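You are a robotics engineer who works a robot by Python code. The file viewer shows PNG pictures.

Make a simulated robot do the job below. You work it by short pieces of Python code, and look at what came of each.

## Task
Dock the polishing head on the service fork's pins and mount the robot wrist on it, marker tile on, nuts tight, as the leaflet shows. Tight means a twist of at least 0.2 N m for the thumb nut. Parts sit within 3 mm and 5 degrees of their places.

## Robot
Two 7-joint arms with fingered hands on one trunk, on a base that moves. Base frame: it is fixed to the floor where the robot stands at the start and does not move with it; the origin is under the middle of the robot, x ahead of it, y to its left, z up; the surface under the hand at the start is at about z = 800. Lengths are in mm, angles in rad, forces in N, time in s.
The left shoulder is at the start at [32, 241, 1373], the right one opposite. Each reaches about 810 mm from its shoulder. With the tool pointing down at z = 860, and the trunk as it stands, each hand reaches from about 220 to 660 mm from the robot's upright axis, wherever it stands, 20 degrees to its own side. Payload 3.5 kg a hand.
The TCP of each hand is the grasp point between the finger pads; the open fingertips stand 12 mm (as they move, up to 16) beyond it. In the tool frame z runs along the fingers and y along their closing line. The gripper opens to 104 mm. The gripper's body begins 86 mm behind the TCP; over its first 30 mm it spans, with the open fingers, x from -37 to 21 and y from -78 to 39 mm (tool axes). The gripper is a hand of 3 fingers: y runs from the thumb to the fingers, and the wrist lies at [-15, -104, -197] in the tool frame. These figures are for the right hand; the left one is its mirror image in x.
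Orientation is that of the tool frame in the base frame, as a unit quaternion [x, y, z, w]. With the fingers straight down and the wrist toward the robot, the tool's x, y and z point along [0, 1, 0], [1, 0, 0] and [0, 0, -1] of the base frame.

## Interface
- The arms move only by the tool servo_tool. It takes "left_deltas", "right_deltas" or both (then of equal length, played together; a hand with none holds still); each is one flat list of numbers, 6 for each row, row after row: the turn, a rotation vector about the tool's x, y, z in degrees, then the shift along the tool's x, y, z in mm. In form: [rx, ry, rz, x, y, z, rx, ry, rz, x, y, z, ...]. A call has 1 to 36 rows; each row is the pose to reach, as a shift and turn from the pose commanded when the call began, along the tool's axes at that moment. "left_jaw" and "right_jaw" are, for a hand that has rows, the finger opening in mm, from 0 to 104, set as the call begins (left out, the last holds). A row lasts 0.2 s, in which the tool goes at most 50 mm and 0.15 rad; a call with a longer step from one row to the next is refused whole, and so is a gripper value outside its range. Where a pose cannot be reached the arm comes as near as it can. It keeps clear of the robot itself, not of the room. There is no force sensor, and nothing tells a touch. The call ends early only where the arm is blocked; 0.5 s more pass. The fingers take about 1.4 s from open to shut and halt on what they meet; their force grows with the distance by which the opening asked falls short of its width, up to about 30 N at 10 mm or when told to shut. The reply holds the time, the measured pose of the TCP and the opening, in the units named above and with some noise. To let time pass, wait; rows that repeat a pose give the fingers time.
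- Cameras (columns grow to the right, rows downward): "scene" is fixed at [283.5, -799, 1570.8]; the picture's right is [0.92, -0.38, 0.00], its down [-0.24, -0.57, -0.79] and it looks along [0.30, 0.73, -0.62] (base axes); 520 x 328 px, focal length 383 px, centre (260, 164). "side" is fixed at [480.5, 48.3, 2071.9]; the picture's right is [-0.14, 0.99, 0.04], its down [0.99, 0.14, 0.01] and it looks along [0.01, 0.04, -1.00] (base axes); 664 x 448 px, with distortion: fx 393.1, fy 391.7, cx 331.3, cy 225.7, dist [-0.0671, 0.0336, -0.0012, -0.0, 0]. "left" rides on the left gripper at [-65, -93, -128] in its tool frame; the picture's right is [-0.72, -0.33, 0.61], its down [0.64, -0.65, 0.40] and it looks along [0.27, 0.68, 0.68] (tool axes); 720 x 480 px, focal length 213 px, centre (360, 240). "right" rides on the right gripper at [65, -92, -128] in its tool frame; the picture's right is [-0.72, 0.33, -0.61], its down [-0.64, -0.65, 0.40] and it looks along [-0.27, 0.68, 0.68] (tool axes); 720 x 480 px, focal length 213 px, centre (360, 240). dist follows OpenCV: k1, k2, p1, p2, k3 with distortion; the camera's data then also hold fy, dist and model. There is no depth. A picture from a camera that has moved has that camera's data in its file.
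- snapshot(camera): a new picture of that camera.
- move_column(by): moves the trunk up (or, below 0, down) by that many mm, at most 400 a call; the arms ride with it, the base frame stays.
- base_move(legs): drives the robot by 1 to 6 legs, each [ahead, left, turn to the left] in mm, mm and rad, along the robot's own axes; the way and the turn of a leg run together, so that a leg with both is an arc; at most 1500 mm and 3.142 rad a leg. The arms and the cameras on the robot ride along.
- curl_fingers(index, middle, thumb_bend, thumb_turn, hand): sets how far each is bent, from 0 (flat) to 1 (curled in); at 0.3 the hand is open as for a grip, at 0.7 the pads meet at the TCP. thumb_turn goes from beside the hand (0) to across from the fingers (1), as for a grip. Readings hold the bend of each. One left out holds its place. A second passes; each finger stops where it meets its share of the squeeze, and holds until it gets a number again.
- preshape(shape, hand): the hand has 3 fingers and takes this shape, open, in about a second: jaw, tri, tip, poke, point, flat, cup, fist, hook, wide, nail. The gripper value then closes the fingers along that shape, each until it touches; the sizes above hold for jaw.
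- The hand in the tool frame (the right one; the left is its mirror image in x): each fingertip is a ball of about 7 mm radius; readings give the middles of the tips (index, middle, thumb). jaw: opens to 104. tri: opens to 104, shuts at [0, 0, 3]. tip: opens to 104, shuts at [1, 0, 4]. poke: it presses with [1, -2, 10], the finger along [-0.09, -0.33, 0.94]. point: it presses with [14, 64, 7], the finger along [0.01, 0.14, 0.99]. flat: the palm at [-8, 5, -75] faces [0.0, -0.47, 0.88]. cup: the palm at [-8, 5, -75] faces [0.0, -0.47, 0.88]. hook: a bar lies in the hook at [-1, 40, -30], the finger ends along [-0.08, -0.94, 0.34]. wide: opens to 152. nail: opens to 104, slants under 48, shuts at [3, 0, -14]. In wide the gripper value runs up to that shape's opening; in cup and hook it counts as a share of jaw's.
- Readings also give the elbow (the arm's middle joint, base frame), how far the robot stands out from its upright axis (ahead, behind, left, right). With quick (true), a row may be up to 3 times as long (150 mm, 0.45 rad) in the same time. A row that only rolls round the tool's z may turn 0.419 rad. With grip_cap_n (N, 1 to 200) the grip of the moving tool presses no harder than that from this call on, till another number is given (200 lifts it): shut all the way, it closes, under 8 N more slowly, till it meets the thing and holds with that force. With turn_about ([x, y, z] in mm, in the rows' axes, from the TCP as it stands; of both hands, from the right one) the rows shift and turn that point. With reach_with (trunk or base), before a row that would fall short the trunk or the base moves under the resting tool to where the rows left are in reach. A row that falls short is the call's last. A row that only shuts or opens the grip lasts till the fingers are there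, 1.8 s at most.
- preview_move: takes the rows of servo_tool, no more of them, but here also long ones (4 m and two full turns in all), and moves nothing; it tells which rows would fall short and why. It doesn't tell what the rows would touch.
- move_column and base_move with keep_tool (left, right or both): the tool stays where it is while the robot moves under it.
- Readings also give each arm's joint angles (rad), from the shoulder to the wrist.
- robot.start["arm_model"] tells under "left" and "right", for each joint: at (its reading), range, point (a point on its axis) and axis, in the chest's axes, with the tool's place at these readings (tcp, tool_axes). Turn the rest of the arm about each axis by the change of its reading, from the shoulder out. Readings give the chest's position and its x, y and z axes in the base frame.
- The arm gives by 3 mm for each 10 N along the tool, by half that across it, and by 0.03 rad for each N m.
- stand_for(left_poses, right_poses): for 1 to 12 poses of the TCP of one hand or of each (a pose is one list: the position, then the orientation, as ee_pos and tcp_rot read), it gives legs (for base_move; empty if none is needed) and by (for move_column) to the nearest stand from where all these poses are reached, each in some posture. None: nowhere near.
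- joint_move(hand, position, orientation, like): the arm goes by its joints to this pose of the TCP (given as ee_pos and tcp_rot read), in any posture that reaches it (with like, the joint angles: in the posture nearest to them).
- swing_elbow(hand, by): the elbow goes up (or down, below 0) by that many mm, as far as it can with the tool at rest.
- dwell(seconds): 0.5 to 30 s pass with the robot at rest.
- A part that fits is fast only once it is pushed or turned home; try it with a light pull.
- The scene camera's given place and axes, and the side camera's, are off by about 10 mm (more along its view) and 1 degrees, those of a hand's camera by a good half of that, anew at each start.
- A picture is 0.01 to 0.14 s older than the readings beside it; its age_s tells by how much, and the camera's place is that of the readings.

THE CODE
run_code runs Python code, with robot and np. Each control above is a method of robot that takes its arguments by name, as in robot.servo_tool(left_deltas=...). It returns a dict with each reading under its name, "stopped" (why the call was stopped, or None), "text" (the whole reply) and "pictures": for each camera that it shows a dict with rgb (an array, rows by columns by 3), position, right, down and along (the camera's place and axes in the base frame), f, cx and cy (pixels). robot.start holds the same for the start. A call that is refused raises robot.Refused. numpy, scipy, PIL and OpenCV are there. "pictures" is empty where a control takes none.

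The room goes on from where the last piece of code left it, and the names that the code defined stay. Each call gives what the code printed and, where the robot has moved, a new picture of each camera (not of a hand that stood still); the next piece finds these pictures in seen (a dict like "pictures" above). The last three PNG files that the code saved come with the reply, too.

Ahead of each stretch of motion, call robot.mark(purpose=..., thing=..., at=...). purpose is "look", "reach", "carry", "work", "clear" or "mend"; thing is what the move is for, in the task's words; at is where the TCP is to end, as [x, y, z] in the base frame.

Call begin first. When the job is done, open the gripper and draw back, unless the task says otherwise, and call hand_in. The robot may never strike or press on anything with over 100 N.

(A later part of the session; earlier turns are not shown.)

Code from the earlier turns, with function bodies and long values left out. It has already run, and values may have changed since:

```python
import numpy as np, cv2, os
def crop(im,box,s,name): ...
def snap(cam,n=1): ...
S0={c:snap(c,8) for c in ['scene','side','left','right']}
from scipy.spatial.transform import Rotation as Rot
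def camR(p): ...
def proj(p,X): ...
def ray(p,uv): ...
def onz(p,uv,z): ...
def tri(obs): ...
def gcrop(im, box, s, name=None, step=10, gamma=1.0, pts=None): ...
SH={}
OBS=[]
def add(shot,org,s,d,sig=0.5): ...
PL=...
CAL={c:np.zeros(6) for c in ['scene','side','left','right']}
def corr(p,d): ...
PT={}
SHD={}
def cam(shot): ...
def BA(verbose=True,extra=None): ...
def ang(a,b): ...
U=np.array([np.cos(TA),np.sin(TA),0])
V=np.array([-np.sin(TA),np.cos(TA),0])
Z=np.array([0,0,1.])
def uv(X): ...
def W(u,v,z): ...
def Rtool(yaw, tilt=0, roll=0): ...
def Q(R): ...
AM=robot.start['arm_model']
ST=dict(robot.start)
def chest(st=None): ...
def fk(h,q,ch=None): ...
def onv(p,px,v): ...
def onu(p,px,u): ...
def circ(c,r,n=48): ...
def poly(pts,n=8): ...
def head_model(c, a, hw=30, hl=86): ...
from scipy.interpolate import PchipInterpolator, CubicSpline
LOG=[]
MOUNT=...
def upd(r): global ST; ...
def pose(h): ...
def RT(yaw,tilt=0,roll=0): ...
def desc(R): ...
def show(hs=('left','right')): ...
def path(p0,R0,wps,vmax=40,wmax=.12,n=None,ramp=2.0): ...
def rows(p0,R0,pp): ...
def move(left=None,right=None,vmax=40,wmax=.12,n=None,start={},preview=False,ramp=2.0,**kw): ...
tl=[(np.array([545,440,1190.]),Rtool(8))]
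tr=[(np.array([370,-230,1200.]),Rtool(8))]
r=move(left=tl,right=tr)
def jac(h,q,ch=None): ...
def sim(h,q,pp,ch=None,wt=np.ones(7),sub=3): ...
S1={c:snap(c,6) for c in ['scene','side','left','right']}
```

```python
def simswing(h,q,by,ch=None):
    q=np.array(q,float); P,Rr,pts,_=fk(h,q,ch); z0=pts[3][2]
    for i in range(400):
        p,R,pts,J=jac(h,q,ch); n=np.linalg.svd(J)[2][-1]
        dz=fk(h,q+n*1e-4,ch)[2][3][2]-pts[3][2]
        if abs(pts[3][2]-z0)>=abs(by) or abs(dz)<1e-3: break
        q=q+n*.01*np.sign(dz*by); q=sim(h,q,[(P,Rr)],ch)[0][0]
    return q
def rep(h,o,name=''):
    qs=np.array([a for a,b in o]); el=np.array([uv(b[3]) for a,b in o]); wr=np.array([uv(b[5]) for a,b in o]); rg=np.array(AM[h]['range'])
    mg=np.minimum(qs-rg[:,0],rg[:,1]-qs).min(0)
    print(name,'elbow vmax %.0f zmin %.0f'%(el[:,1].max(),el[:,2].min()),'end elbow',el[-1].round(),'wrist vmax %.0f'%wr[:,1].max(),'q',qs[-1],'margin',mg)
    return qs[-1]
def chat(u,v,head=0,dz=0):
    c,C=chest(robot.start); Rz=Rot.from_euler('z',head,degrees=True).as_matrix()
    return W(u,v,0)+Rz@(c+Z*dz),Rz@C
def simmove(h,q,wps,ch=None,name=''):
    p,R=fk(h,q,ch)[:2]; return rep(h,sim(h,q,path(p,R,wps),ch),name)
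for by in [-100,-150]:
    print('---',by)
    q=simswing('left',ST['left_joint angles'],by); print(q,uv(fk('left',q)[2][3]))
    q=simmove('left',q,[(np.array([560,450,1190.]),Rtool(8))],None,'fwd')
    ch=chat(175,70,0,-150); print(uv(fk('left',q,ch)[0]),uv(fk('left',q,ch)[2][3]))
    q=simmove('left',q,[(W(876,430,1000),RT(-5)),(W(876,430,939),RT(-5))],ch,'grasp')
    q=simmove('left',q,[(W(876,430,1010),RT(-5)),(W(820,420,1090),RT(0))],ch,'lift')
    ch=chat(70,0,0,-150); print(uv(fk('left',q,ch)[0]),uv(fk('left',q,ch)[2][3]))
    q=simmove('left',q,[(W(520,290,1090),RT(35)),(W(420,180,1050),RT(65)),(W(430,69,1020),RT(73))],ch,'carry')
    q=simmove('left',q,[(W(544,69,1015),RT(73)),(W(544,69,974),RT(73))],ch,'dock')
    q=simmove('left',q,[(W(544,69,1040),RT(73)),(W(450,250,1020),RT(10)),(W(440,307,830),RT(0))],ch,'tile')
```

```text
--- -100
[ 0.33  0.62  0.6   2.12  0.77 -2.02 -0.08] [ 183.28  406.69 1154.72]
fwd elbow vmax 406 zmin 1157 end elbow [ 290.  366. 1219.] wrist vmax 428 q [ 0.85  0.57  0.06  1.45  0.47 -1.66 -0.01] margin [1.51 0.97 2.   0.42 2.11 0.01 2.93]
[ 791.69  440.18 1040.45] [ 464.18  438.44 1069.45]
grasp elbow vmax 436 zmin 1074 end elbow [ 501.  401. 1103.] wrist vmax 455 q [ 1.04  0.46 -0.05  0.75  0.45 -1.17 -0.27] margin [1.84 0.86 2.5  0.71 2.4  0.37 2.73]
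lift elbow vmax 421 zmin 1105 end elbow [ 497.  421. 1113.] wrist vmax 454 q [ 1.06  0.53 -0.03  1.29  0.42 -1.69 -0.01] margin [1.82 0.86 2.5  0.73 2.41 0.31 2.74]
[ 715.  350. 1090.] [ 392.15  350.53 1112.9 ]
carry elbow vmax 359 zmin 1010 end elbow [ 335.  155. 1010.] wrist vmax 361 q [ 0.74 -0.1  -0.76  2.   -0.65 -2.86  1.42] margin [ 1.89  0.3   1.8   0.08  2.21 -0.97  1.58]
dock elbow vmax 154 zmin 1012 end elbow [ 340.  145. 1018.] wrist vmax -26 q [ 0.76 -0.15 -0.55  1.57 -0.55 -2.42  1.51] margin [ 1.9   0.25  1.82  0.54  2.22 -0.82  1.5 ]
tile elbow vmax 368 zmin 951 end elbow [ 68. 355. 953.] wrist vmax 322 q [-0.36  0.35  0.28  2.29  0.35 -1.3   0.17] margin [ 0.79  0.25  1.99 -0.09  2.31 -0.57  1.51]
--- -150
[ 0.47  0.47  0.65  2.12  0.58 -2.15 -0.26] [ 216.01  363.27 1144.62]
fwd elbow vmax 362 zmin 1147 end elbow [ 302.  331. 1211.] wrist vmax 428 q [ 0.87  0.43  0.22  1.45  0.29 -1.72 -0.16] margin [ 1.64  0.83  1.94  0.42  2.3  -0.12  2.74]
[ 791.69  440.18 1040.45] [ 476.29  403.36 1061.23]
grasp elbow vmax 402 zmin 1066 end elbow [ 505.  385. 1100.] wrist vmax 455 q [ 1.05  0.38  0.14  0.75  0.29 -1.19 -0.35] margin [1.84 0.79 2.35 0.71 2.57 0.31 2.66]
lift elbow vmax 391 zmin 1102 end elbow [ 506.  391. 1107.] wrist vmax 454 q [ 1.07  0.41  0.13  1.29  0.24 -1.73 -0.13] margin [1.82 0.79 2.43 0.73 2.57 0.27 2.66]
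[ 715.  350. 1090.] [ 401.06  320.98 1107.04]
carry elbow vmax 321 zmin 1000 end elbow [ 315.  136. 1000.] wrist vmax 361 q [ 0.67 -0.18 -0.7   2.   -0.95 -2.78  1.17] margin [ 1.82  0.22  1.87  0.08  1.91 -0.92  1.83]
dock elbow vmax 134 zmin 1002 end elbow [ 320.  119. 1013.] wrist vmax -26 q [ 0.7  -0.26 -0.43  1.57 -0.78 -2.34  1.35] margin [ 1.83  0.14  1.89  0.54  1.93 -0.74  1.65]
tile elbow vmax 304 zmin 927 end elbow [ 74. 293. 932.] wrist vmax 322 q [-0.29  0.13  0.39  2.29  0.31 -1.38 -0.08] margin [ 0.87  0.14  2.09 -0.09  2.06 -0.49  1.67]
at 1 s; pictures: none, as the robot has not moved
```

```python
for by in [0,-50,-70]:
  for st2 in [(70,-40,0,0),(90,-80,0,30)]:
    print('---',by,st2)
    q=simswing('left',ST['left_joint angles'],by); print(q,uv(fk('left',q)[2][3]))
    q=simmove('left',q,[(np.array([570,440,1160.]),Rtool(5))],None,'fwd')
    ch=chat(180,55,0,-130); print(uv(fk('left',q,ch)[0]),uv(fk('left',q,ch)[2][3]))
    q=simmove('left',q,[(W(876,430,1000),RT(-8)),(W(876,430,939),RT(-8))],ch,'grasp')
    q=simmove('left',q,[(W(876,430,990),RT(-8))],ch,'lift')
    ch=chat(*st2); print(uv(fk('left',q,ch)[0]),uv(fk('left',q,ch)[2][3]))
    q=simmove('left',q,[(W(520,260,1130),RT(35)),(W(425,150,1090),RT(62)),(W(430,69,1020),RT(70))],ch,'carry')
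    q=simmove('left',q,[(W(544,69,1015),RT(70)),(W(544,69,974),RT(70))],ch,'dock')
    q=simmove('left',q,[(W(544,69,1040),RT(70)),(W(450,250,1020),RT(10)),(W(440,307,830),RT(0))],ch,'tile')
    q=simmove('left',q,[(W(440,307,1000),RT(0)),(W(640,-75,1050),RT(0)),(W(644,-75,955),RT(0))],ch,'tile put')
    q=simmove('left',q,[(W(644,-75,1030),RT(0)),(W(625,327,1000),RT(0)),(W(625,327,855),RT(0))],ch,'red')
    q=simmove('left',q,[(W(714,327,838),RT(0))],ch,'blue')
```

```text
-0.17] margin [1.81 1.05 1.98 0.66 1.92 0.9  2.79]
[ 786.  295. 1150.] [ 407.58  298.39 1318.21]
carry elbow vmax 429 zmin 1143 end elbow [ 291.  231. 1143.] wrist vmax 324 q [ 0.42  0.4  -0.98  2.09  0.04 -2.4   2.2 ] margin [ 1.46  0.8   1.58  0.02  1.93 -0.47  0.8 ]
dock elbow vmax 230 zmin 1145 end elbow [ 334.  206. 1164.] wrist vmax -24 q [ 0.6   0.33 -0.94  1.59  0.08 -2.05  2.08] margin [ 1.59  0.73  1.59  0.45  2.75 -0.37  0.82]
tile elbow vmax 449 zmin 1166 end elbow [ 205.  415. 1257.] wrist vmax 322 q [ 0.02  1.15 -1.03  1.58 -0.37 -0.46  1.81] margin [ 1.18  0.74  1.53  0.15  2.49 -0.22  0.93]
tile put elbow vmax 452 zmin 1187 end elbow [ 367.  158. 1187.] wrist vmax 322 q [ 0.76  0.19 -1.04  1.23  0.13 -1.18  1.09] margin [1.18 0.59 1.53 0.25 2.5  0.5  1.19]
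red elbow vmax 412 zmin 1188 end elbow [ 292.  348. 1214.] wrist vmax 342 q [ 0.48  0.84 -0.88  0.97  0.9  -0.36  0.33] margin [1.58 0.6  1.53 0.77 1.96 0.61 1.92]
blue elbow vmax 341 zmin 1205 end elbow [ 349.  276. 1205.] wrist vmax 344 q [-27.62  15.18  53.26   6.92 -12.15  -6.98  62.54] margin [-26.47 -15.36 -51.08  -5.76  -9.28  -5.68 -59.65]
--- -50 (70, -40, 0, 0)
[ 0.06  0.93  0.56  2.12  1.03 -1.71  0.17] [ 128.76  476.14 1204.59]
fwd elbow vmax 477 zmin 1207 end elbow [ 271.  410. 1238.] wrist vmax 428 q [ 0.84  0.77 -0.25  1.41  0.74 -1.44  0.14] margin [1.24 1.17 2.05 0.42 1.84 0.31 2.77]
[ 805.21  413.86 1030.46] [ 450.43  467.06 1108.71]
grasp elbow vmax 463 zmin 1113 end elbow [ 499.  411. 1132.] wrist vmax 459 q [ 1.06  0.57 -0.33  0.67  0.76 -1.05 -0.3 ] margin [1.86 0.97 2.23 0.64 2.1  0.58 2.71]
lift elbow vmax 419 zmin 1134 end elbow [ 501.  419. 1146.] wrist vmax 459 q [ 1.11  0.61 -0.34  0.77  0.75 -1.18 -0.24] margin [1.86 0.98 2.22 0.66 2.11 0.83 2.72]
[ 766.  335. 1120.] [ 390.87  324.12 1275.91]
carry elbow vmax 402 zmin 1100 end elbow [ 266.  203. 1100.] wrist vmax 362 q [ 0.41  0.16 -0.84  2.   -0.28 -2.46  1.88] margin [ 1.54  0.56  1.73  0.09  2.12 -0.58  1.12]
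dock elbow vmax 202 zmin 1102 end elbow [ 310.  182. 1126.] wrist vmax -24 q [ 0.58  0.1  -0.73  1.49 -0.2  -2.09  1.85] margin [ 1.58  0.5   1.74  0.55  2.59 -0.43  1.13]
tile elbow vmax 481 zmin 1127 end elbow [ 149.  442. 1198.] wrist vmax 322 q [-0.22  1.01 -0.55  1.73  0.01 -0.58  1.2 ] margin [ 0.85  0.51  1.83  0.12  2.55 -0.27  1.16]
tile put elbow vmax 489 zmin 1140 end elbow [ 348.  144. 1163.] wrist vmax 322 q [ 0.78  0.   -0.85  1.09  0.03 -1.21  0.95] margin [0.66 0.41 1.71 0.19 2.42 0.38 1.38]
red elbow vmax 417 zmin 1157 end elbow [ 262.  365. 1157.] wrist vmax 342 q [ 0.37  0.71 -0.48  1.11  0.65 -0.63  0.27] margin [1.49 0.41 1.72 0.79 2.15 0.55 2.06]
blue elbow vmax 370 zmin 1157 end elbow [ 361.  370. 1273.] wrist vmax 342 q [ 1.23  0.81 -2.35  1.16  0.42 -0.08  1.62] margin [1.55 0.92 0.22 0.5  1.53 1.39 1.38]
--- -50 (90, -80, 0, 30)
[ 0.06  0.93  0.56  2.12  1.03 -1.71  0.17] [ 128.76  476.14 1204.59]
fwd elbow vmax 477 zmin 1207 end elbow [ 271.  410. 1238.] wrist vmax 428 q [ 0.84  0.77 -0.25  1.41  0.74 -1.44  0.14] margin [1.24 1.17 2.05 0.42 1.84 0.31 2.77]
[ 805.21  413.86 1030.46] [ 450.43  467.06 1108.71]
grasp elbow vmax 463 zmin 1113 end elbow [ 499.  411. 1132.] wrist vmax 459 q [ 1.06  0.57 -0.33  0.67  0.76 -1.05 -0.3 ] margin [1.86 0.97 2.23 0.64 2.1  0.58 2.71]
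lift elbow vmax 419 zmin 1134 end elbow [ 501.  419. 1146.] wrist vmax 459 q [ 1.11  0.61 -0.34  0.77  0.75 -1.18 -0.24] margin [1.86 0.98 2.22 0.66 2.11 0.83 2.72]
[ 786.  295. 1150.] [ 410.87  284.12 1305.91]
carry elbow vmax 383 zmin 1117 end elbow [ 245.  199. 1117.] wrist vmax 324 q [ 0.25  0.26 -0.78  2.09 -0.33 -2.36  1.86] margin [ 1.26  0.66  1.79  0.02  2.12 -0.46  1.14]
dock elbow vmax 198 zmin 1118 end elbow [ 298.  173. 1136.] wrist vmax -24 q [ 0.44  0.19 -0.68  1.59 -0.24 -2.03  1.83] margin [ 1.42  0.59  1.8   0.45  2.54 -0.34  1.15]
tile elbow vmax 450 zmin 1138 end elbow [ 155.  401. 1226.] wrist vmax 322 q [-0.3   0.98 -0.5   1.58 -0.07 -0.4   1.24] margin [ 0.58  0.59  1.89  0.15  2.63 -0.21  1.19]
tile put elbow vmax 454 zmin 1233 end elbow [ 422.  170. 1261.] wrist vmax 322 q [ 1.12  0.27 -1.68  1.23  0.49 -1.06  1.51] margin [0.49 0.67 0.65 0.25 2.26 0.71 1.32]
red elbow vmax 416 zmin 1261 end elbow [ 335.  353. 1261.] wrist vmax 342 q [ 0.87  0.91 -1.72  0.97  0.61 -0.15  1.17] margin [1.73 0.68 0.8  0.77 2.03 0.79 1.5 ]
blue elbow vmax 345 zmin 1103 end elbow [ 207.  290. 1137.] wrist vmax 433 q [ -2.9    2.59  -5.55  -1.39 -11.35  -4.72  21.11] margin [ -2.04  -0.65  -2.99  -5.16  -8.49  -2.71 -18.11]
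--- -70 (70, -40, 0, 0)
[ 0.16  0.83  0.56  2.12  0.96 -1.82  0.1 ] [ 145.    455.92 1184.48]
fwd elbow vmax 456 zmin 1186 end elbow [ 275.  394. 1226.] wrist vmax 428 q [ 0.82  0.69 -0.14  1.41  0.65 -1.49  0.08] margin [1.33 1.09 2.05 0.42 1.91 0.21 2.86]
[ 805.21  413.86 1030.46] [ 454.98  451.48 1096.56]
grasp elbow vmax 448 zmin 1101 end elbow [ 500.  405. 1128.] wrist vmax 459 q [ 1.05  0.54 -0.23  0.67  0.68 -1.07 -0.33] margin [1.87 0.94 2.33 0.64 2.19 0.53 2.67]
lift elbow vmax 412 zmin 1130 end elbow [ 503.  412. 1142.] wrist vmax 459 q [ 1.09  0.57 -0.24  0.77  0.66 -1.2  -0.27] margin [1.87 0.95 2.33 0.66 2.19 0.81 2.69]
[ 766.  335. 1120.] [ 392.7   317.01 1271.6 ]
carry elbow vmax 377 zmin 1091 end elbow [ 247.  188. 1091.] wrist vmax 362 q [ 0.34  0.09 -0.76  2.   -0.45 -2.42  1.74] margin [ 1.5   0.5   1.8   0.09  2.2  -0.56  1.26]
dock elbow vmax 186 zmin 1093 end elbow [ 295.  166. 1117.] wrist vmax -24 q [ 0.52  0.04 -0.63  1.49 -0.34 -2.07  1.75] margin [ 1.51  0.44  1.82  0.55  2.43 -0.4   1.25]
tile elbow vmax 465 zmin 1112 end elbow [ 123.  425. 1177.] wrist vmax 322 q [-0.32  0.88 -0.34  1.73  0.11 -0.59  0.94] margin [ 0.71  0.44  1.93  0.12  2.52 -0.24  1.26]
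tile put elbow vmax 490 zmin 1154 end elbow [ 355.  150. 1170.] wrist vmax 322 q [ 0.81  0.03 -0.93  1.09  0.08 -1.21  1.  ] margin [0.4  0.43 1.63 0.19 2.44 0.4  1.78]
red elbow vmax 427 zmin 1167 end elbow [ 268.  374. 1167.] wrist vmax 342 q [ 0.41  0.76 -0.61  1.11  0.67 -0.59  0.36] margin [1.54 0.44 1.64 0.79 2.12 0.56 2.01]
blue elbow vmax 388 zmin 1167 end elbow [ 358.  388. 1304.] wrist vmax 603 q [ -1.98  -3.9   -2.41  -5.53  12.81  -3.76 -12.92] margin [-0.83 -3.5   0.16 -5.57 -9.95 -1.75 -9.92]
--- -70 (90, -80, 0, 30)
[ 0.16  0.83  0.56  2.12  0.96 -1.82  0.1 ] [ 145.    455.92 1184.48]
fwd elbow vmax 456 zmin 1186 end elbow [ 275.  394. 1226.] wrist vmax 428 q [ 0.82  0.69 -0.14  1.41  0.65 -1.49  0.08] margin [1.33 1.09 2.05 0.42 1.91 0.21 2.86]
[ 805.21  413.86 1030.46] [ 454.98  451.48 1096.56]
grasp elbow vmax 448 zmin 1101 end elbow [ 500.  405. 1128.] wrist vmax 459 q [ 1.05  0.54 -0.23  0.67  0.68 -1.07 -0.33] margin [1.87 0.94 2.33 0.64 2.19 0.53 2.67]
lift elbow vmax 412 zmin 1130 end elbow [ 503.  412. 1142.] wrist vmax 459 q [ 1.09  0.57 -0.24  0.77  0.66 -1.2  -0.27] margin [1.87 0.95 2.33 0.66 2.19 0.81 2.69]
[ 786.  295. 1150.] [ 412.7   277.01 1301.6 ]
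carry elbow vmax 355 zmin 1108 end elbow [ 222.  179. 1108.] wrist vmax 324 q [ 0.17  0.17 -0.69  2.09 -0.5  -2.31  1.71] margin [ 1.25  0.57  1.88  0.02  2.2  -0.42  1.3 ]
dock elbow vmax 177 zmin 1109 end elbow [ 282.  153. 1128.] wrist vmax -24 q [ 0.38  0.11 -0.56  1.59 -0.38 -2.    1.71] margin [ 1.34  0.51  1.89  0.45  2.38 -0.29  1.29]
tile elbow vmax 433 zmin 1129 end elbow [ 133.  387. 1209.] wrist vmax 322 q [-0.38  0.88 -0.32  1.58  0.11 -0.4   0.93] margin [ 0.47  0.51  2.    0.15  2.48 -0.18  1.3 ]
tile put elbow vmax 451 zmin 1168 end elbow [ 350.  145. 1171.] wrist vmax 322 q [ 0.67  0.13 -0.87  1.23  0.03 -1.19  0.97] margin [0.15 0.53 1.7  0.25 2.5  0.47 1.64]
red elbow vmax 400 zmin 1172 end elbow [ 279.  336. 1194.] wrist vmax 342 q [ 0.37  0.76 -0.58  0.97  0.86 -0.45  0.14] margin [1.43 0.54 1.7  0.77 2.   0.59 2.04]
blue elbow vmax 329 zmin 1176 end elbow [ 228.  -33. 1176.] wrist vmax 342 q [ 25.6   30.71 -61.05  12.43 -13.29  -1.54  72.28] margin [-23.77 -28.14 -60.25  -9.92 -11.81  -8.81 -69.28]
at 1 s; pictures: none, as the robot has not moved
```

```python
robot.mark(purpose='mend',thing='left elbow off the wall',at=[float(x) for x in ST['left_ee_pos']])
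r=upd(robot.swing_elbow(hand='left',by=-55)); show(['left'])
tl=[(W(640,368,1150),RT(-14))]
q=simmove('left',ST['left_joint angles'],tl,None,'fwd')
ch=chat(180,55,0,-130); print(uv(fk('left',q,ch)[0]),uv(fk('left',q,ch)[2][3]))
q=simmove('left',q,[(W(876,430,980),RT(-20)),(W(876,430,939),RT(-20))],ch,'grasp')
```

```text
left uvz [ 433.42  406.74 1190.9 ] yaw,tilt,roll [-6.38  0.49 -0.16] w 103.7 elbow [ 133.74  475.92 1202.1 ] q [0.072, 0.913, 0.559, 2.121, 1.025, -1.728, 0.162]
t 2.4 base [-0.4, 3.1, -0.001] chest [11.7, 0.3, 1373.5] [0.9995, 0.0, -0.0326]
fwd elbow vmax 476 zmin 1204 end elbow [ 281.  405. 1247.] wrist vmax 432 q [ 0.9   0.74 -0.24  1.22  0.85 -1.38 -0.17] margin [1.25 1.15 2.05 0.42 1.84 0.3  2.83]
[ 819.74  423.46 1019.69] [ 460.88  460.27 1116.56]
grasp elbow vmax 454 zmin 1122 end elbow [ 517.  398. 1167.] wrist vmax 480 q [ 1.21  0.53 -0.31  0.36  0.89 -1.04 -0.72] margin [1.76 0.93 2.25 0.33 1.97 0.65 2.28]
at 2 s; pictures: scene, side
```

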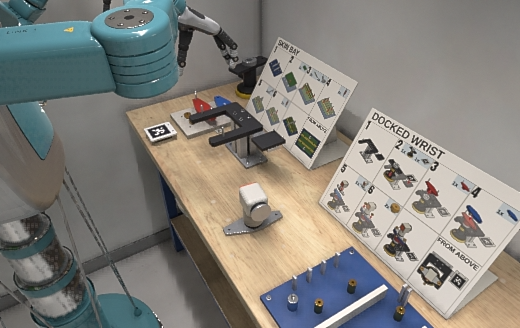

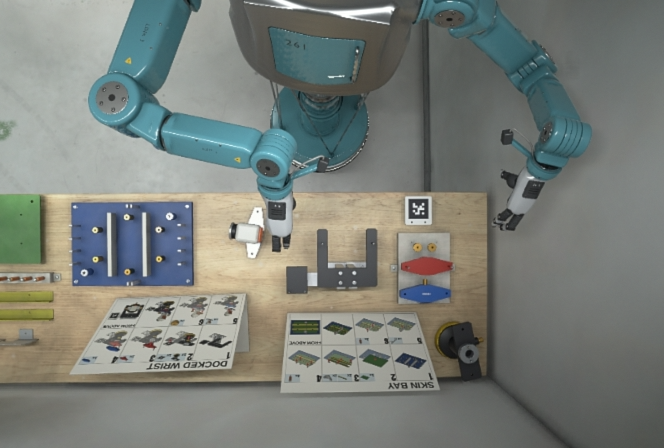

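```python
tl=[(W(635,350,1190),RT(-14))]
q=simmove('left',ST['left_joint angles'],tl,None,'fwd')
ch=chat(185,70,0,-170); print(uv(fk('left',q,ch)[0]),uv(fk('left',q,ch)[2][3]))
q=simmove('left',q,[(W(876,430,980),RT(-18)),(W(876,430,939),RT(-18))],ch,'grasp')
tr=[(np.array([370,-230,1230.]),Rtool(8))]
robot.mark(purpose='reach',thing='polishing head',at=[808,548,940])
r=move(left=tl,right=tr); show()
S2={c:snap(c,6) for c in ['scene','side','left','right']}
```

```text
fwd elbow vmax 478 zmin 1205 end elbow [ 288.  406. 1261.] wrist vmax 431 q [ 0.97  0.76 -0.28  1.29  0.86 -1.47 -0.08] margin [1.25 1.16 2.05 0.42 1.84 0.3  2.83]
[ 819.74  420.46 1019.69] [ 472.82  476.21 1090.74]
grasp elbow vmax 471 zmin 1095 end elbow [ 507.  432. 1105.] wrist vmax 477 q [ 1.11  0.6  -0.34  0.72  0.86 -1.18 -0.45] margin [1.8  1.   2.22 0.69 2.   0.56 2.56]
left uvz [ 633.51  348.83 1189.5 ] yaw,tilt,roll [-13.52   0.31  -0.34] w 103.7 elbow [ 289.92  402.37 1259.8 ] q [0.955, 0.738, -0.255, 1.288, 0.838, -1.48, -0.091]
right uvz [ 334.95 -278.12 1232.4 ] yaw,tilt,roll [-0.46 -0.15 -0.17] w 103.7 elbow [  91.18 -531.06 1379.1 ] q [1.587, 1.21, -1.314, 2.485, 1.168, -1.454, 1.147]
t 4.6 base [-0.4, 3.1, -0.001] chest [10.5, 1.3, 1377.0] [0.9995, 0.0, -0.0316]
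at 5 s; pictures: scene, right, left, side
```

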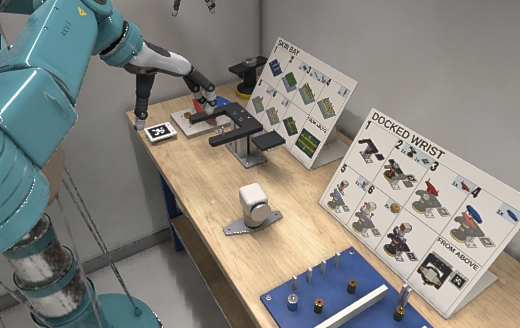

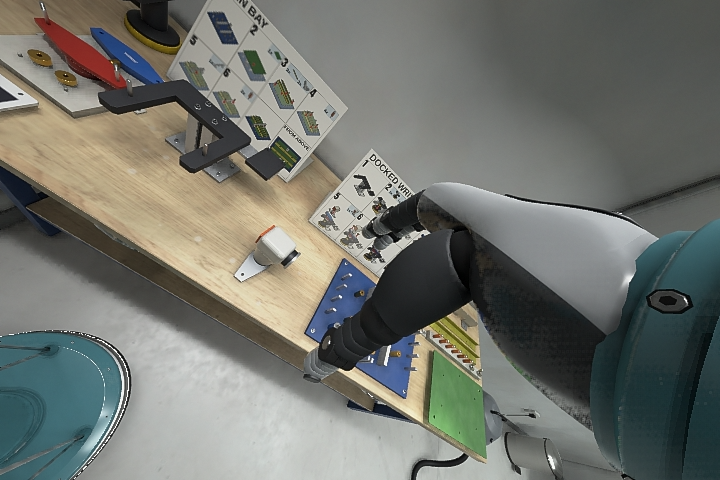

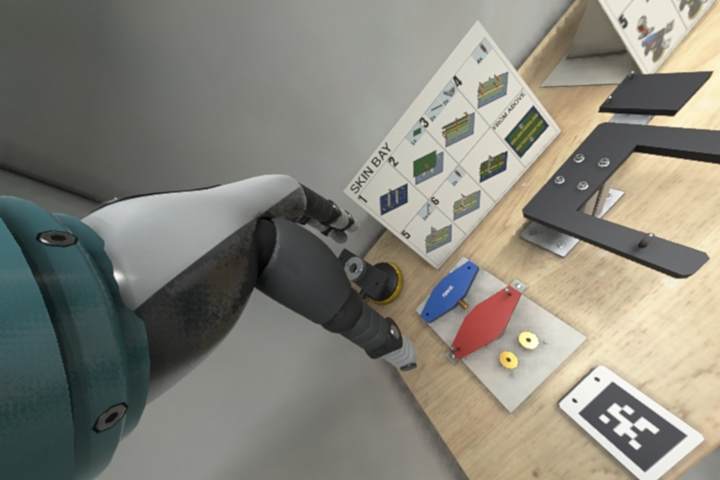

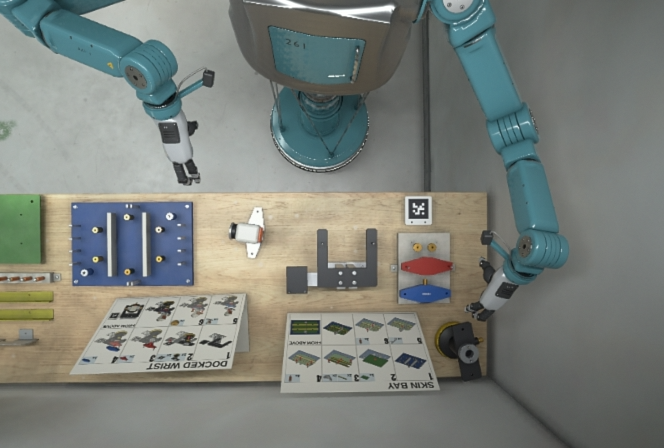

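```python
from scipy.ndimage import map_coordinates, gaussian_filter
def gray(p): 
    if 'g' not in p: p['g']=p['rgb'].astype(np.float32)@np.float32([.3,.5,.2])
    return p['g']
def ortho(c,X,half,res,col=False,e1=None,e2=None):
    e1=U if e1 is None else e1; e2=V if e2 is None else e2
    hx,hy=(half,half) if np.isscalar(half) else half
    a=np.arange(-hx,hx+1e-6,res); b=np.arange(-hy,hy+1e-6,res)
    G=np.asarray(X)-a[:,None,None]*e1-b[None,:,None]*e2   # up = +u, left = +v
    m=proj(c,G).astype(np.float32)
    return cv2.remap(c['rgb'] if col else gray(c),m[...,0],m[...,1],cv2.INTER_CUBIC,borderMode=cv2.BORDER_CONSTANT)
def inview(c,X,m=8):
    if (X-c['position'])@c['along']<20: return False
    u,v=proj(c,X); h,w=c['rgb'].shape[:2]; return m<u<w-m and m<v<h-m
def match(c0,X0,c1,X1,half=9,srch=8,res=.5,blur=1.0):
    A=gaussian_filter(ortho(c0,X0,half,res),blur/res); B=gaussian_filter(ortho(c1,X1,half+srch,res),blur/res)
    N=cv2.matchTemplate(B,A,cv2.TM_CCOEFF_NORMED); i,j=np.unravel_index(N.argmax(),N.shape)
    if i in(0,N.shape[0]-1) or j in(0,N.shape[1]-1): return None,0
    f=lambda a,b,c:(a-c)/(2*(a-2*b+c))
    di=i+f(*N[i-1:i+2,j])-srch/res; dj=j+f(*N[i,j-1:j+2])-srch/res
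    return X1-di*res*U-dj*res*V,N.max()
FLAT=['tileR','tileL','tNR','tNL','tFR','tFL','trNR','trNL','trFR','nutR','nutL','trS','blR','blL','sNR','sNL','sFR','sFL','wN','wF','d1','d2','d3','d4','d5','hN','hF']
def auto(shot,names=None,thr=.85,refs=None,sig=.5,srch=8):
    c1=cam(shot); got={}
    for k in names or FLAT:
        if not inview(c1,PT[k]): continue
        d1=PT[k]-c1['position']; d1/=np.linalg.norm(d1); best=None
        for o in OBS:
            if o[1]!=k or o[0]==shot or SH[o[0]][0]=='scene' or (refs and o[0] not in refs): continue
            c0=cam(o[0]); X0=onz(c0,o[2],PT[k][2])
            X,s=match(c0,X0,c1,PT[k],half=6 if k[0] in 'sn' else 9,srch=srch)
            if X is not None and (best is None or s>best[1]): best=(X,s,o[0])
        if best and best[1]>thr:
            OBS[:]=[o for o in OBS if not(o[0]==shot and o[1]==k)]
            OBS.append((shot,k,proj(c1,best[0]),sig)); got[k]=(np.round(uv(best[0]-PT[k])[:2],1).tolist(),round(float(best[1]),2))
    print(shot,got)
for i,S in ((1,S1),(2,S2)):
    for c in ('left','right'):
        SH[c+str(i)]=(c,S[c]); auto(c+str(i))
def marks(shot): return [o[2] for o in OBS if o[0]==shot]
gcrop(S2['left']['rgb'],(330,230,720,480),4,'a.png',step=20,pts=marks('left2'))
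gcrop(S2['left']['rgb'],(500,50,720,290),6,'b.png',step=20,pts=marks('left2'),gamma=.8)
gcrop(S2['right']['rgb'],(0,0,320,290),5,'c.png',step=20,pts=marks('right2'),gamma=.8)
```

```text
left1 {'tileR': ([-1.6, 0.5], 0.98), 'tileL': ([-1.7, 0.6], 0.98), 'tNR': ([-1.4, 0.9], 1.0), 'tNL': ([-1.3, 0.2], 0.99), 'tFR': ([-1.8, 1.0], 1.0), 'tFL': ([-1.9, 0.2], 1.0), 'trNR': ([-1.7, 0.4], 0.98), 'trNL': ([-1.0, -1.5], 0.98), 'trS': ([-2.8, 1.0], 0.94), 'blR': ([-2.3, 0.7], 0.96), 'blL': ([-2.6, -0.0], 0.97), 'sNR': ([7.4, -4.8], 0.9), 'sNL': ([-2.4, 1.7], 0.93), 'sFL': ([-2.8, 3.0], 0.9), 'wF': ([-2.8, 2.8], 0.99), 'd1': ([-2.8, 2.6], 0.98), 'd2': ([-1.8, 1.8], 1.0), 'd3': ([-2.8, 2.5], 0.99), 'd4': ([-2.0, 2.6], 0.98), 'hN': ([-3.3, -0.6], 0.96)}
right1 {'trNR': ([-0.1, -1.2], 0.96), 'trFR': ([1.1, 0.0], 0.97), 'nutR': ([0.0, -0.9], 0.98), 'blR': ([1.0, -0.6], 0.99), 'blL': ([0.2, -0.4], 0.99), 'sNR': ([1.5, -1.3], 0.92), 'wN': ([1.0, -3.8], 0.98), 'd1': ([0.0, -1.5], 0.99), 'd2': ([0.5, -0.7], 0.99), 'd3': ([0.1, -2.2], 0.99), 'd4': ([1.2, -4.0], 0.93), 'd5': ([0.3, -1.9], 0.99), 'hN': ([0.7, 0.1], 0.99), 'hF': ([1.8, 1.1], 0.97)}
left2 {'tileR': ([-1.3, 1.8], 0.93), 'tileL': ([-1.4, 1.7], 0.94), 'tNR': ([-1.0, 2.1], 1.0), 'tFR': ([-1.1, 2.0], 1.0), 'tFL': ([-1.2, 1.6], 1.0), 'trNR': ([-1.0, 1.9], 0.9), 'trNL': ([-2.0, 1.5], 0.94), 'trFR': ([-4.1, 0.2], 0.91), 'nutR': ([-1.1, 1.4], 0.99), 'nutL': ([-1.4, 1.2], 0.97), 'blR': ([-2.1, 1.6], 0.98), 'blL': ([-1.6, 1.7], 0.98), 'sNR': ([6.6, -1.6], 0.91), 'sNL': ([5.5, -1.8], 0.9), 'd1': ([-1.4, 5.1], 0.9), 'd2': ([-1.8, 5.7], 0.93), 'd4': ([-1.8, 4.1], 0.98), 'hN': ([-2.4, 0.1], 0.98), 'hF': ([-3.0, -2.0], 0.85)}
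right2 {'tileR': ([1.5, -0.1], 0.97), 'tFR': ([1.2, 0.4], 1.0), 'nutR': ([1.4, 0.4], 0.9), 'nutL': ([1.6, 0.6], 0.96), 'blL': ([1.5, 0.5], 0.98), 'wN': ([1.2, -1.9], 0.98), 'd1': ([0.7, -0.4], 0.99), 'd2': ([1.5, 0.3], 0.99), 'd3': ([0.7, -1.8], 0.99), 'd5': ([0.5, -0.1], 0.98)}
at 5 s; pictures: a.png, b.png, c.png
```

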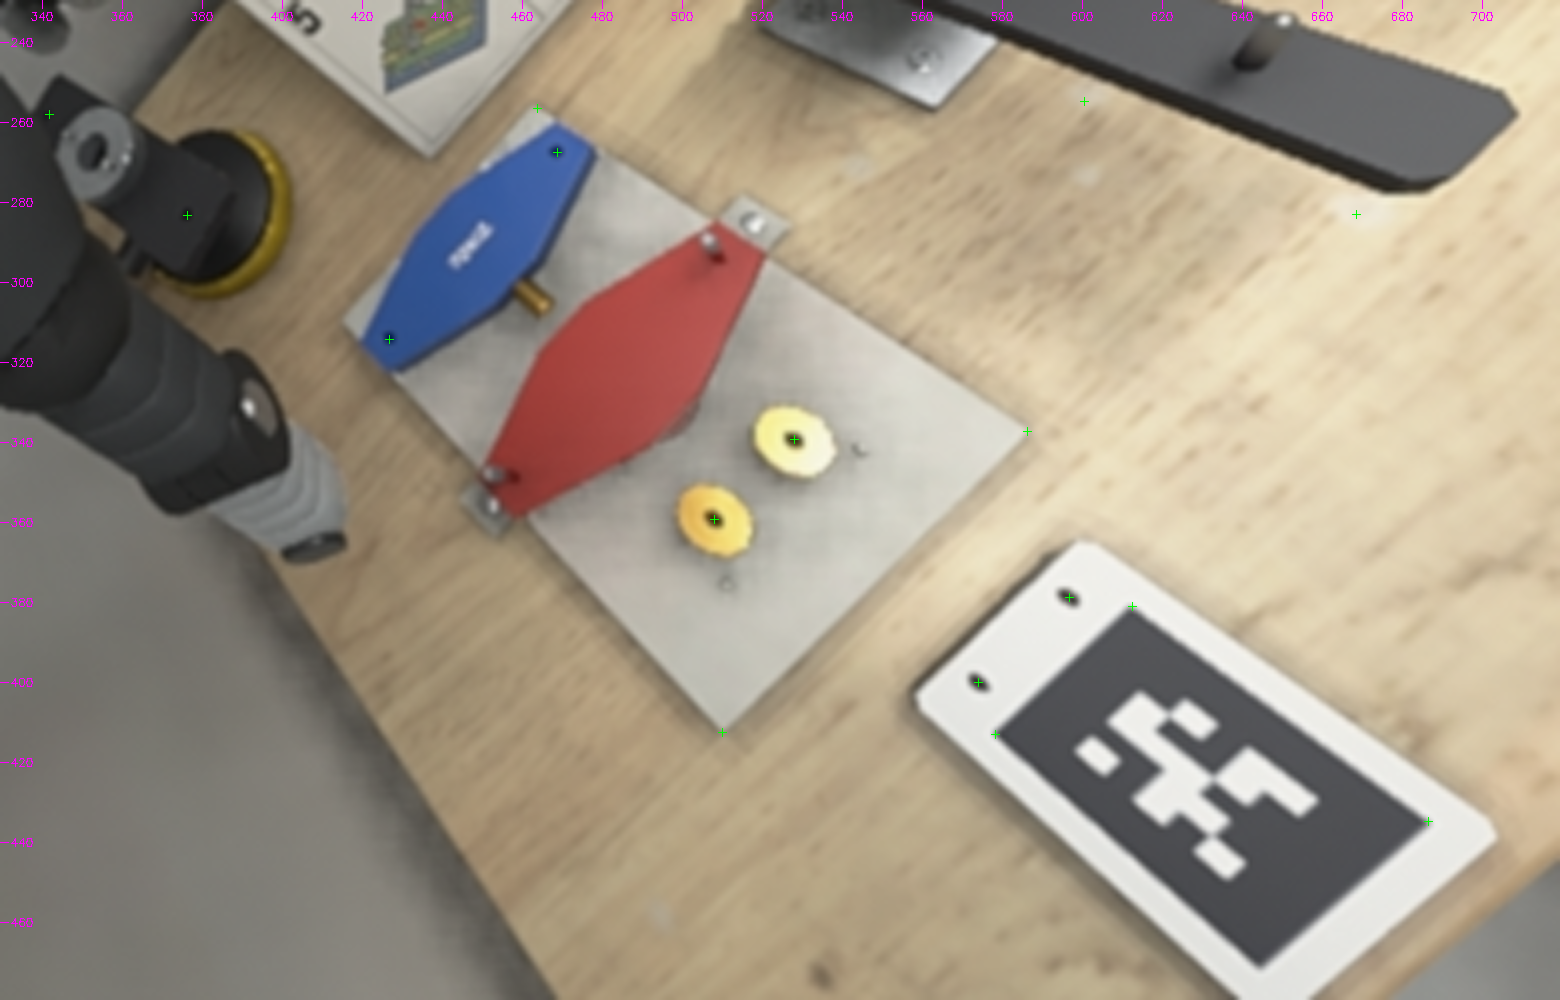

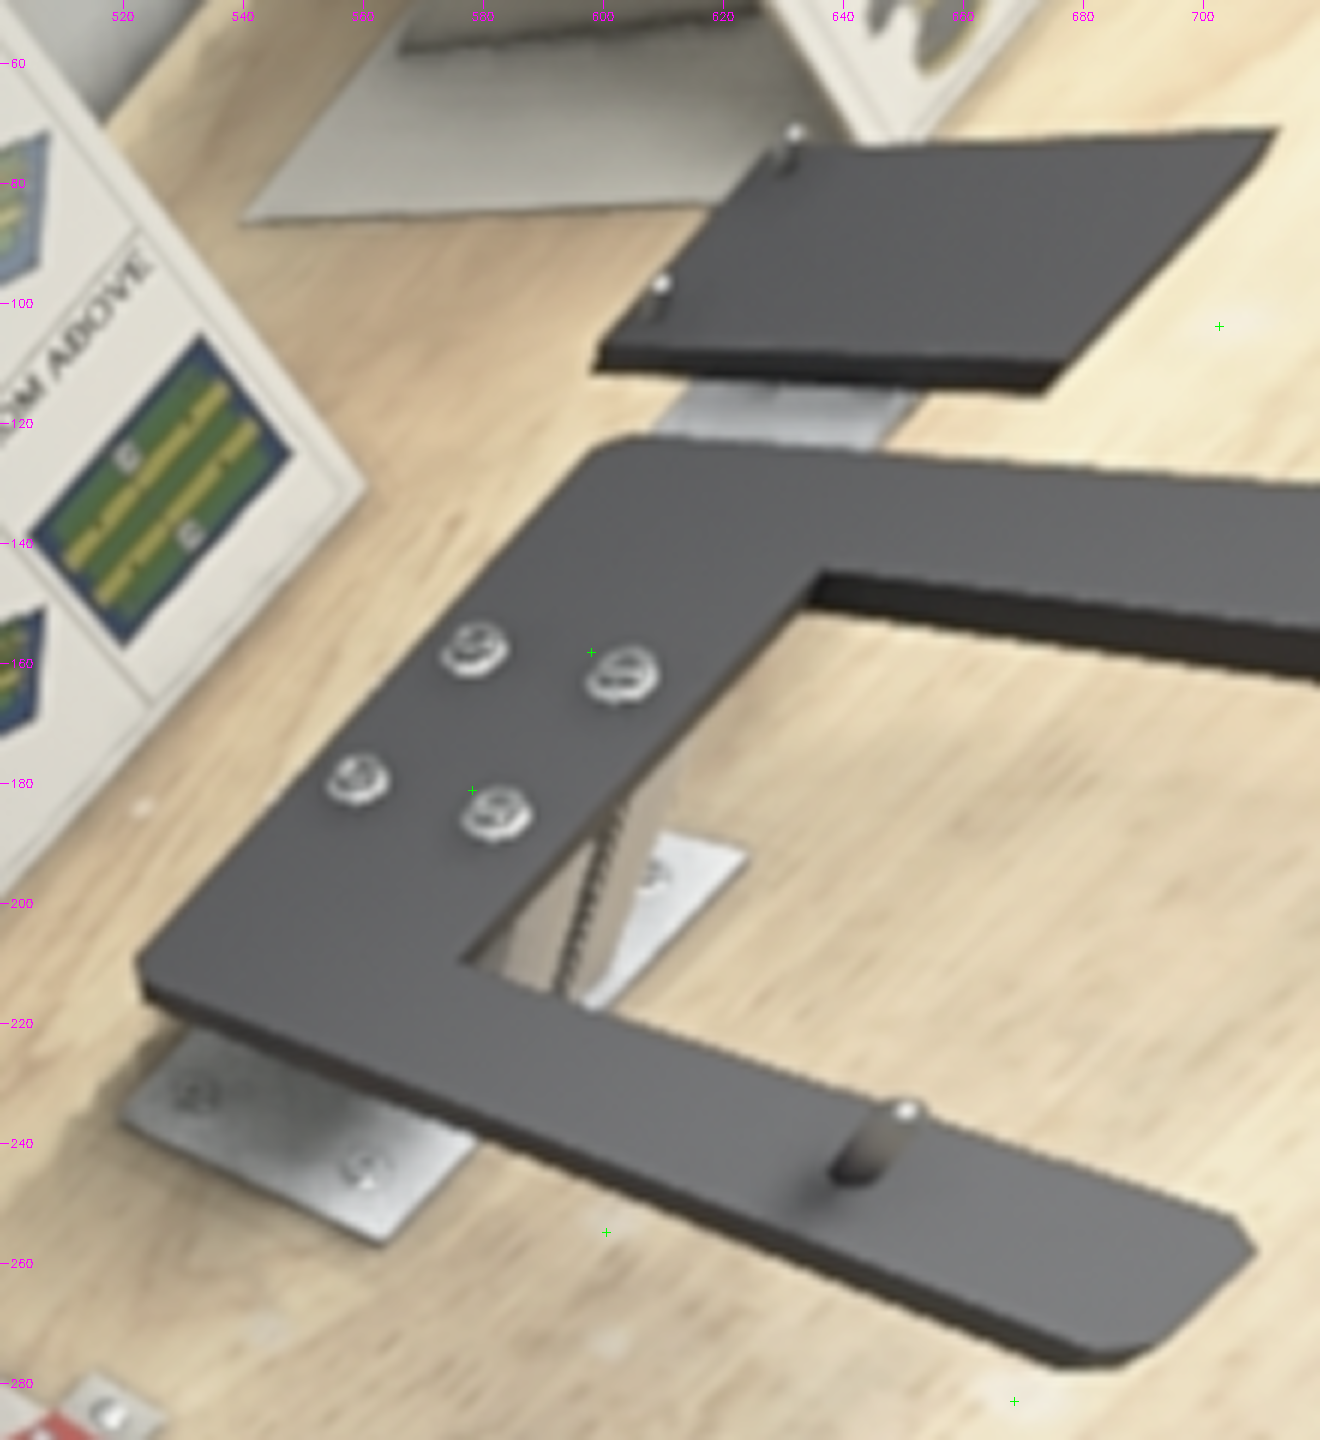

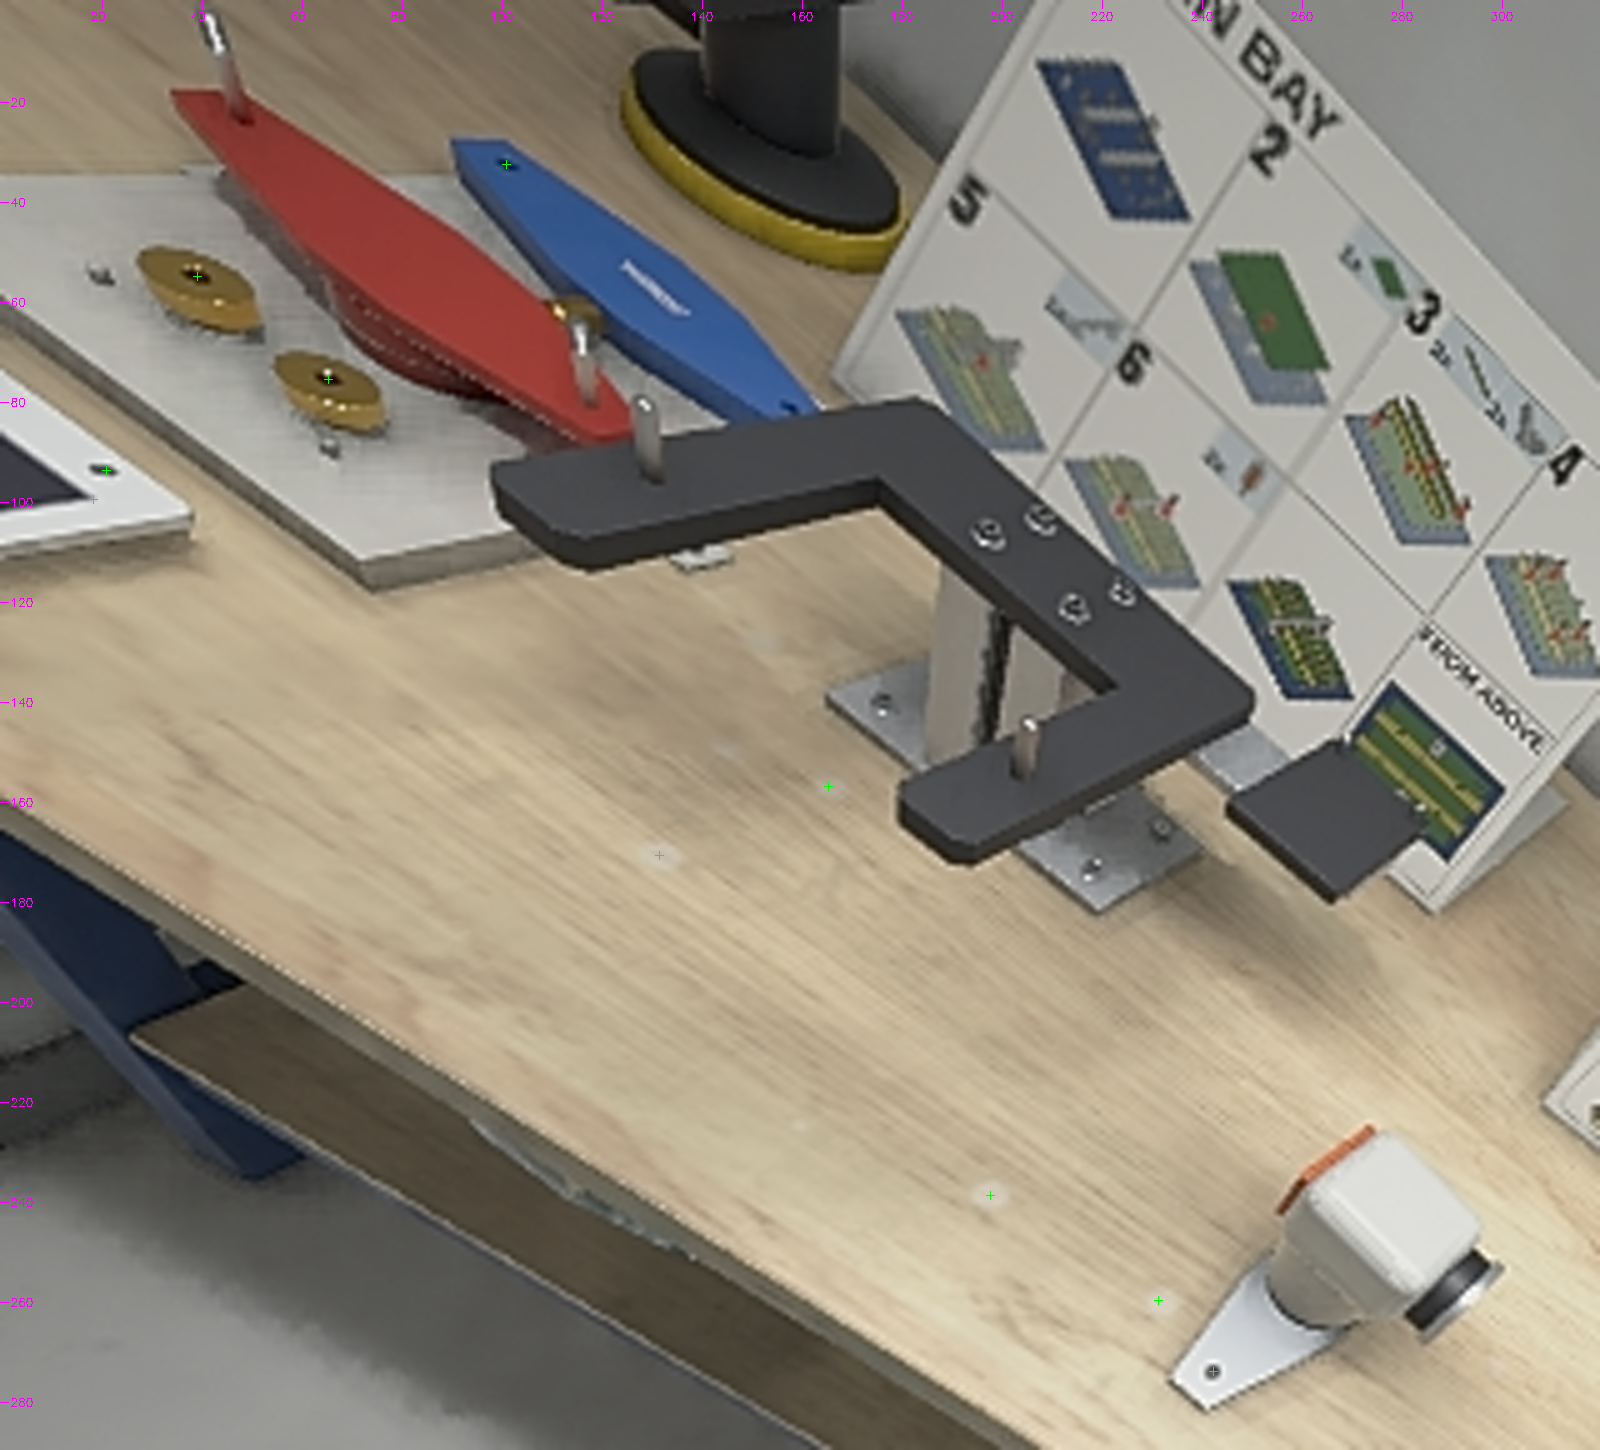

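```python
FLAT=[k for k in FLAT if k[0]!='s']
OBS[:]=[o for o in OBS if not(o[0][-1] in '12' and (o[1][0]=='s' or o[1]=='trFR' or (o[0]=='left2' and o[1]=='hF')))]
add('left2',(500,50),6,dict(sFR=(475,649),sNR=(623,675),sFL=(358,779),sNL=(496,813),icR=(822,570),icL=(460,961),pbL=(853,1170),ptL=(908,1110),shFL=(600,344),shNL=(1064,362),shNR=(1280,128),spR=(797,131),spL=(662,282)))
add('left2',(330,230),4,dict(hC=(95,152),rbR=(716,255),rtR=(708,240),rbL=(512,477),rtL=(492,474),tpR=(860,448),tpL=(727,583)),.6)
add('right2',(0,0),5,dict(sNL=(988,534),sFL=(1041,520),sNR=(1074,608),sFR=(1122,593),icL=(879,479),icR=(1118,687),pbL=(652,478),ptL=(644,401),pbR=(1023,775),ptR=(1030,722),rbL=(242,120),rbR=(589,402),rtR=(579,327),trNR=(361,562),shNL=(1228,803),shNR=(1336,892)))
SHSIG=np.array([.003]*3+[1.]*3)
import inspect
def BA(verbose=True,extra=None):
    from collections import Counter
    from scipy.sparse import lil_matrix
    cnt=Counter(o[1] for o in OBS); names=[k for k in cnt if cnt[k]>=2]
    obs=[o for o in OBS if o[1] in names]
    for k in names:
        if k not in PT: PT[k]=tri([(cam(o[0]),o[2]) for o in obs if o[1]==k])[0]
    cs=list(CAL); shots=[s for s in SH if any(o[0]==s for o in obs)]; hs=[s for s in shots if SH[s][0] in('left','right')]
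    idx={k:i for i,k in enumerate(names)}
    by={s:([idx[o[1]] for o in obs if o[0]==s],np.array([o[2] for o in obs if o[0]==s]),np.array([o[3] for o in obs if o[0]==s])) for s in shots}
    x0=np.concatenate([CAL[c] for c in cs]+[SHD.get(s,np.zeros(6)) for s in hs]+[PT[k] for k in names])
    n0=6*(len(cs)+len(hs)); cache={}
    def f(x):
        X=x[n0:].reshape(-1,3); r=[]
        for s in shots:
            c,p=SH[s]; d=x[6*cs.index(c):6*cs.index(c)+6].copy()
            if s in hs: j=len(cs)+hs.index(s); d=d+x[6*j:6*j+6]
            ii,uv_,sg=by[s]; key=(s,d.tobytes(),X[ii].tobytes())
            if key not in cache:
                e=((proj(corr(p,d),X[ii])-uv_)/sg[:,None]).ravel(); cache[key]=np.sign(e)*np.sqrt(8*(np.sqrt(1+e*e/4)-1))
            r.append(cache[key])
        for i,c in enumerate(cs):
            sg=np.array([.012]*3+[7,7,14]) if c in('scene','side') else np.array([.007]*3+[4,4,4])
            r.append(x[6*i:6*i+6]/sg)
        r.append((x[6*len(cs):n0].reshape(-1,6)/SHSIG).ravel())
        for g in PL:
            g=[idx[k] for k in g if k in idx]
            if len(g)>1: z=X[g,2]; r.append((z-z.mean())/.3)
        if extra: r.append(extra({k:X[idx[k]] for k in names},{c:x[6*i:6*i+6] for i,c in enumerate(cs)}))
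        return np.concatenate(r)
    sc_=np.concatenate([np.tile([.002]*3+[1]*3,len(cs)+len(hs)),np.ones(3*len(names))]); x=x0.copy()
    for it in range(6):
        cache.clear(); r0=f(x); J=np.array([(f(x+np.eye(1,len(x),i)[0]*sc_[i]*1e-3)-r0)/1e-3 for i in range(len(x))]).T
        dx=np.linalg.solve(J.T@J,-J.T@r0); x=x+dx*sc_
        if np.abs(dx).max()<.03: break
    for i,c in enumerate(cs): CAL[c]=x[6*i:6*i+6]
    for i,s in enumerate(hs): j=len(cs)+i; SHD[s]=x[6*j:6*j+6]
    for k in names: PT[k]=x[n0+3*idx[k]:n0+3*idx[k]+3]
    sd=np.sqrt(np.diag(np.linalg.inv(J.T@J)))*sc_
    if verbose:
        print('cost',.5*f(x)@f(x),'n',len(obs))
        for i,c in enumerate(cs): print(c,np.degrees(CAL[c][:3]),CAL[c][3:],'sd',np.degrees(sd[6*i:6*i+3]),sd[6*i+3:6*i+6])
        for s in hs[-6:]: print('  ',s,np.degrees(SHD[s][:3]),SHD[s][3:])
        for o in obs:
            e=proj(cam(o[0]),PT[o[1]])-o[2]
            if np.abs(e).max()>2.5*o[3]: print(' big',o[0],o[1],e)
    return {k:sd[n0+3*idx[k]:n0+3*idx[k]+3] for k in names}
SD=BA()
def pk(ks): 
    for k in ks.split(): print(k,uv(PT[k]),SD.get(k))
pk('hN hF hC pbL pbR ptL d1')
def campose(h,p):
    R=camR(p).T@MOUNT[h][1]; Uu,_,Vt=np.linalg.svd(R); R=Uu@Vt
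    return p['position']-R@MOUNT[h][0],R
for L,S in ((robot.start,S0),(LOG[0],S1),(LOG[2],S2)):
    for h in('left','right'):
        p,R=campose(h,S[h]); Re=Rot.from_quat(L[h+'_tcp_rot']).as_matrix(); pf,Rf=fk(h,L[h+'_joint angles'],chest(L))[:2]
        print(h,'cam-ee',(p-L[h+'_ee_pos'])@R,np.degrees(Rot.from_matrix(Re.T@R).as_rotvec()),'fk-ee',(pf-L[h+'_ee_pos'])@R,np.degrees(Rot.from_matrix(Re.T@Rf).as_rotvec()))
```

```text
cost 62.10169146144266 n 240
scene [-0.57  0.3   0.23] [ 0.52 -1.15  4.27] sd [0.17 0.2  0.21] [3.91 3.93 5.24]
side [ 0.13 -0.34  0.24] [3.57 2.   2.2 ] sd [0.2  0.18 0.17] [3.71 3.76 4.09]
left [-0.71 -0.06 -0.16] [-0.9   1.61  0.82] sd [0.18 0.18 0.17] [2.84 2.92 2.79]
right [ 0.18  0.23 -0.13] [2.46 0.88 0.76] sd [0.18 0.19 0.17] [2.67 2.58 2.65]
   left0 [-0.1   0.04  0.06] [0.31 0.54 0.19]
   right0 [ 0.05  0.03 -0.05] [ 1.24  0.25 -0.38]
   left1 [-0.   -0.04 -0.02] [-0.26  0.05 -0.14]
   right1 [-0.04 -0.04  0.06] [-0.63 -0.22  0.57]
   left2 [-0.03 -0.01 -0.07] [-0.11 -0.49  0.01]
   right2 [ 0.02  0.05 -0.03] [-0.45  0.03 -0.14]
 big scene0 rbL [0.51 1.3 ]
hN [804.89 415.31 931.6 ] [3.6  3.61 3.54]
hF [944.46 445.83 931.62] [4.06 3.92 3.55]
hC [874.72 430.98 947.57] [3.83 3.82 3.71]
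pbL [543.76 140.64 953.29] [2.88 2.83 3.15]
pbR [544.52  -1.77 953.14] [2.84 2.78 3.15]
ptL [543.55 140.61 983.03] [2.84 2.81 3.09]
d1 [501.17 108.87 802.88] [3.06 2.93 3.52]
left cam-ee [ 1.3  0.  -1.6] [ 0. -0.  0.] fk-ee [ 0.71 -0.84  1.16] [ 0.09 -0.12  0.05]
right cam-ee [ 0.2 -0.3  0.7] [-0.  0. -0.] fk-ee [ 1.21 -0.59 -0.08] [-0.04  0.02 -0.02]
left cam-ee [-0.2  -1.23 -0.55] [ 0.03  0.05 -0.01] fk-ee [-2.7  -0.29 -0.38] [-0.01 -0.01 -0.  ]
right cam-ee [-1.59  0.92 -2.29] [-0.04 -0.05 -0.14] fk-ee [-1.47  0.39 -0.54] [-0.05  0.    0.09]
left cam-ee [ 2.92 -0.6  -0.99] [0.02 0.09 0.18] fk-ee [ 1.74 -0.24 -0.38] [ 0.06 -0.01  0.19]
right cam-ee [-0.8  -0.46  1.16] [-0.01  0.02 -0.12] fk-ee [ 1.06 -1.45  0.32] [-0.04 -0.04  0.08]
at 5 s; pictures: none, as the robot has not moved
```

```python
robot.mark(purpose='reach',thing='polishing head',at=[808,548,940])
b=W(185,66,0)
r=upd(robot.base_move(legs=[[float(b[0]),float(b[1]-3),0.0]])); show(); print(r['stopped'],ST['stands out'])
```

```text
left uvz [ 820.55  414.33 1189.  ] yaw,tilt,roll [-13.59  -0.01  -0.16] w 103.7 elbow [ 472.69  467.67 1260.7 ] q [0.949, 0.74, -0.253, 1.295, 0.836, -1.475, -0.089]
right uvz [ 520.33 -212.18 1231.2 ] yaw,tilt,roll [-0.46 -0.23 -0.26] w 103.7 elbow [ 278.59 -466.51 1380.3 ] q [1.587, 1.208, -1.316, 2.485, 1.166, -1.454, 1.148]
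t 6.5 base [173.0, 90.4, 0.002] chest [185.7, 89.7, 1376.2] [0.9995, 0.0, -0.0322]
None [658.0, 240.0, 521.0, 574.0]
at 7 s; pictures: scene, right, left, side
```

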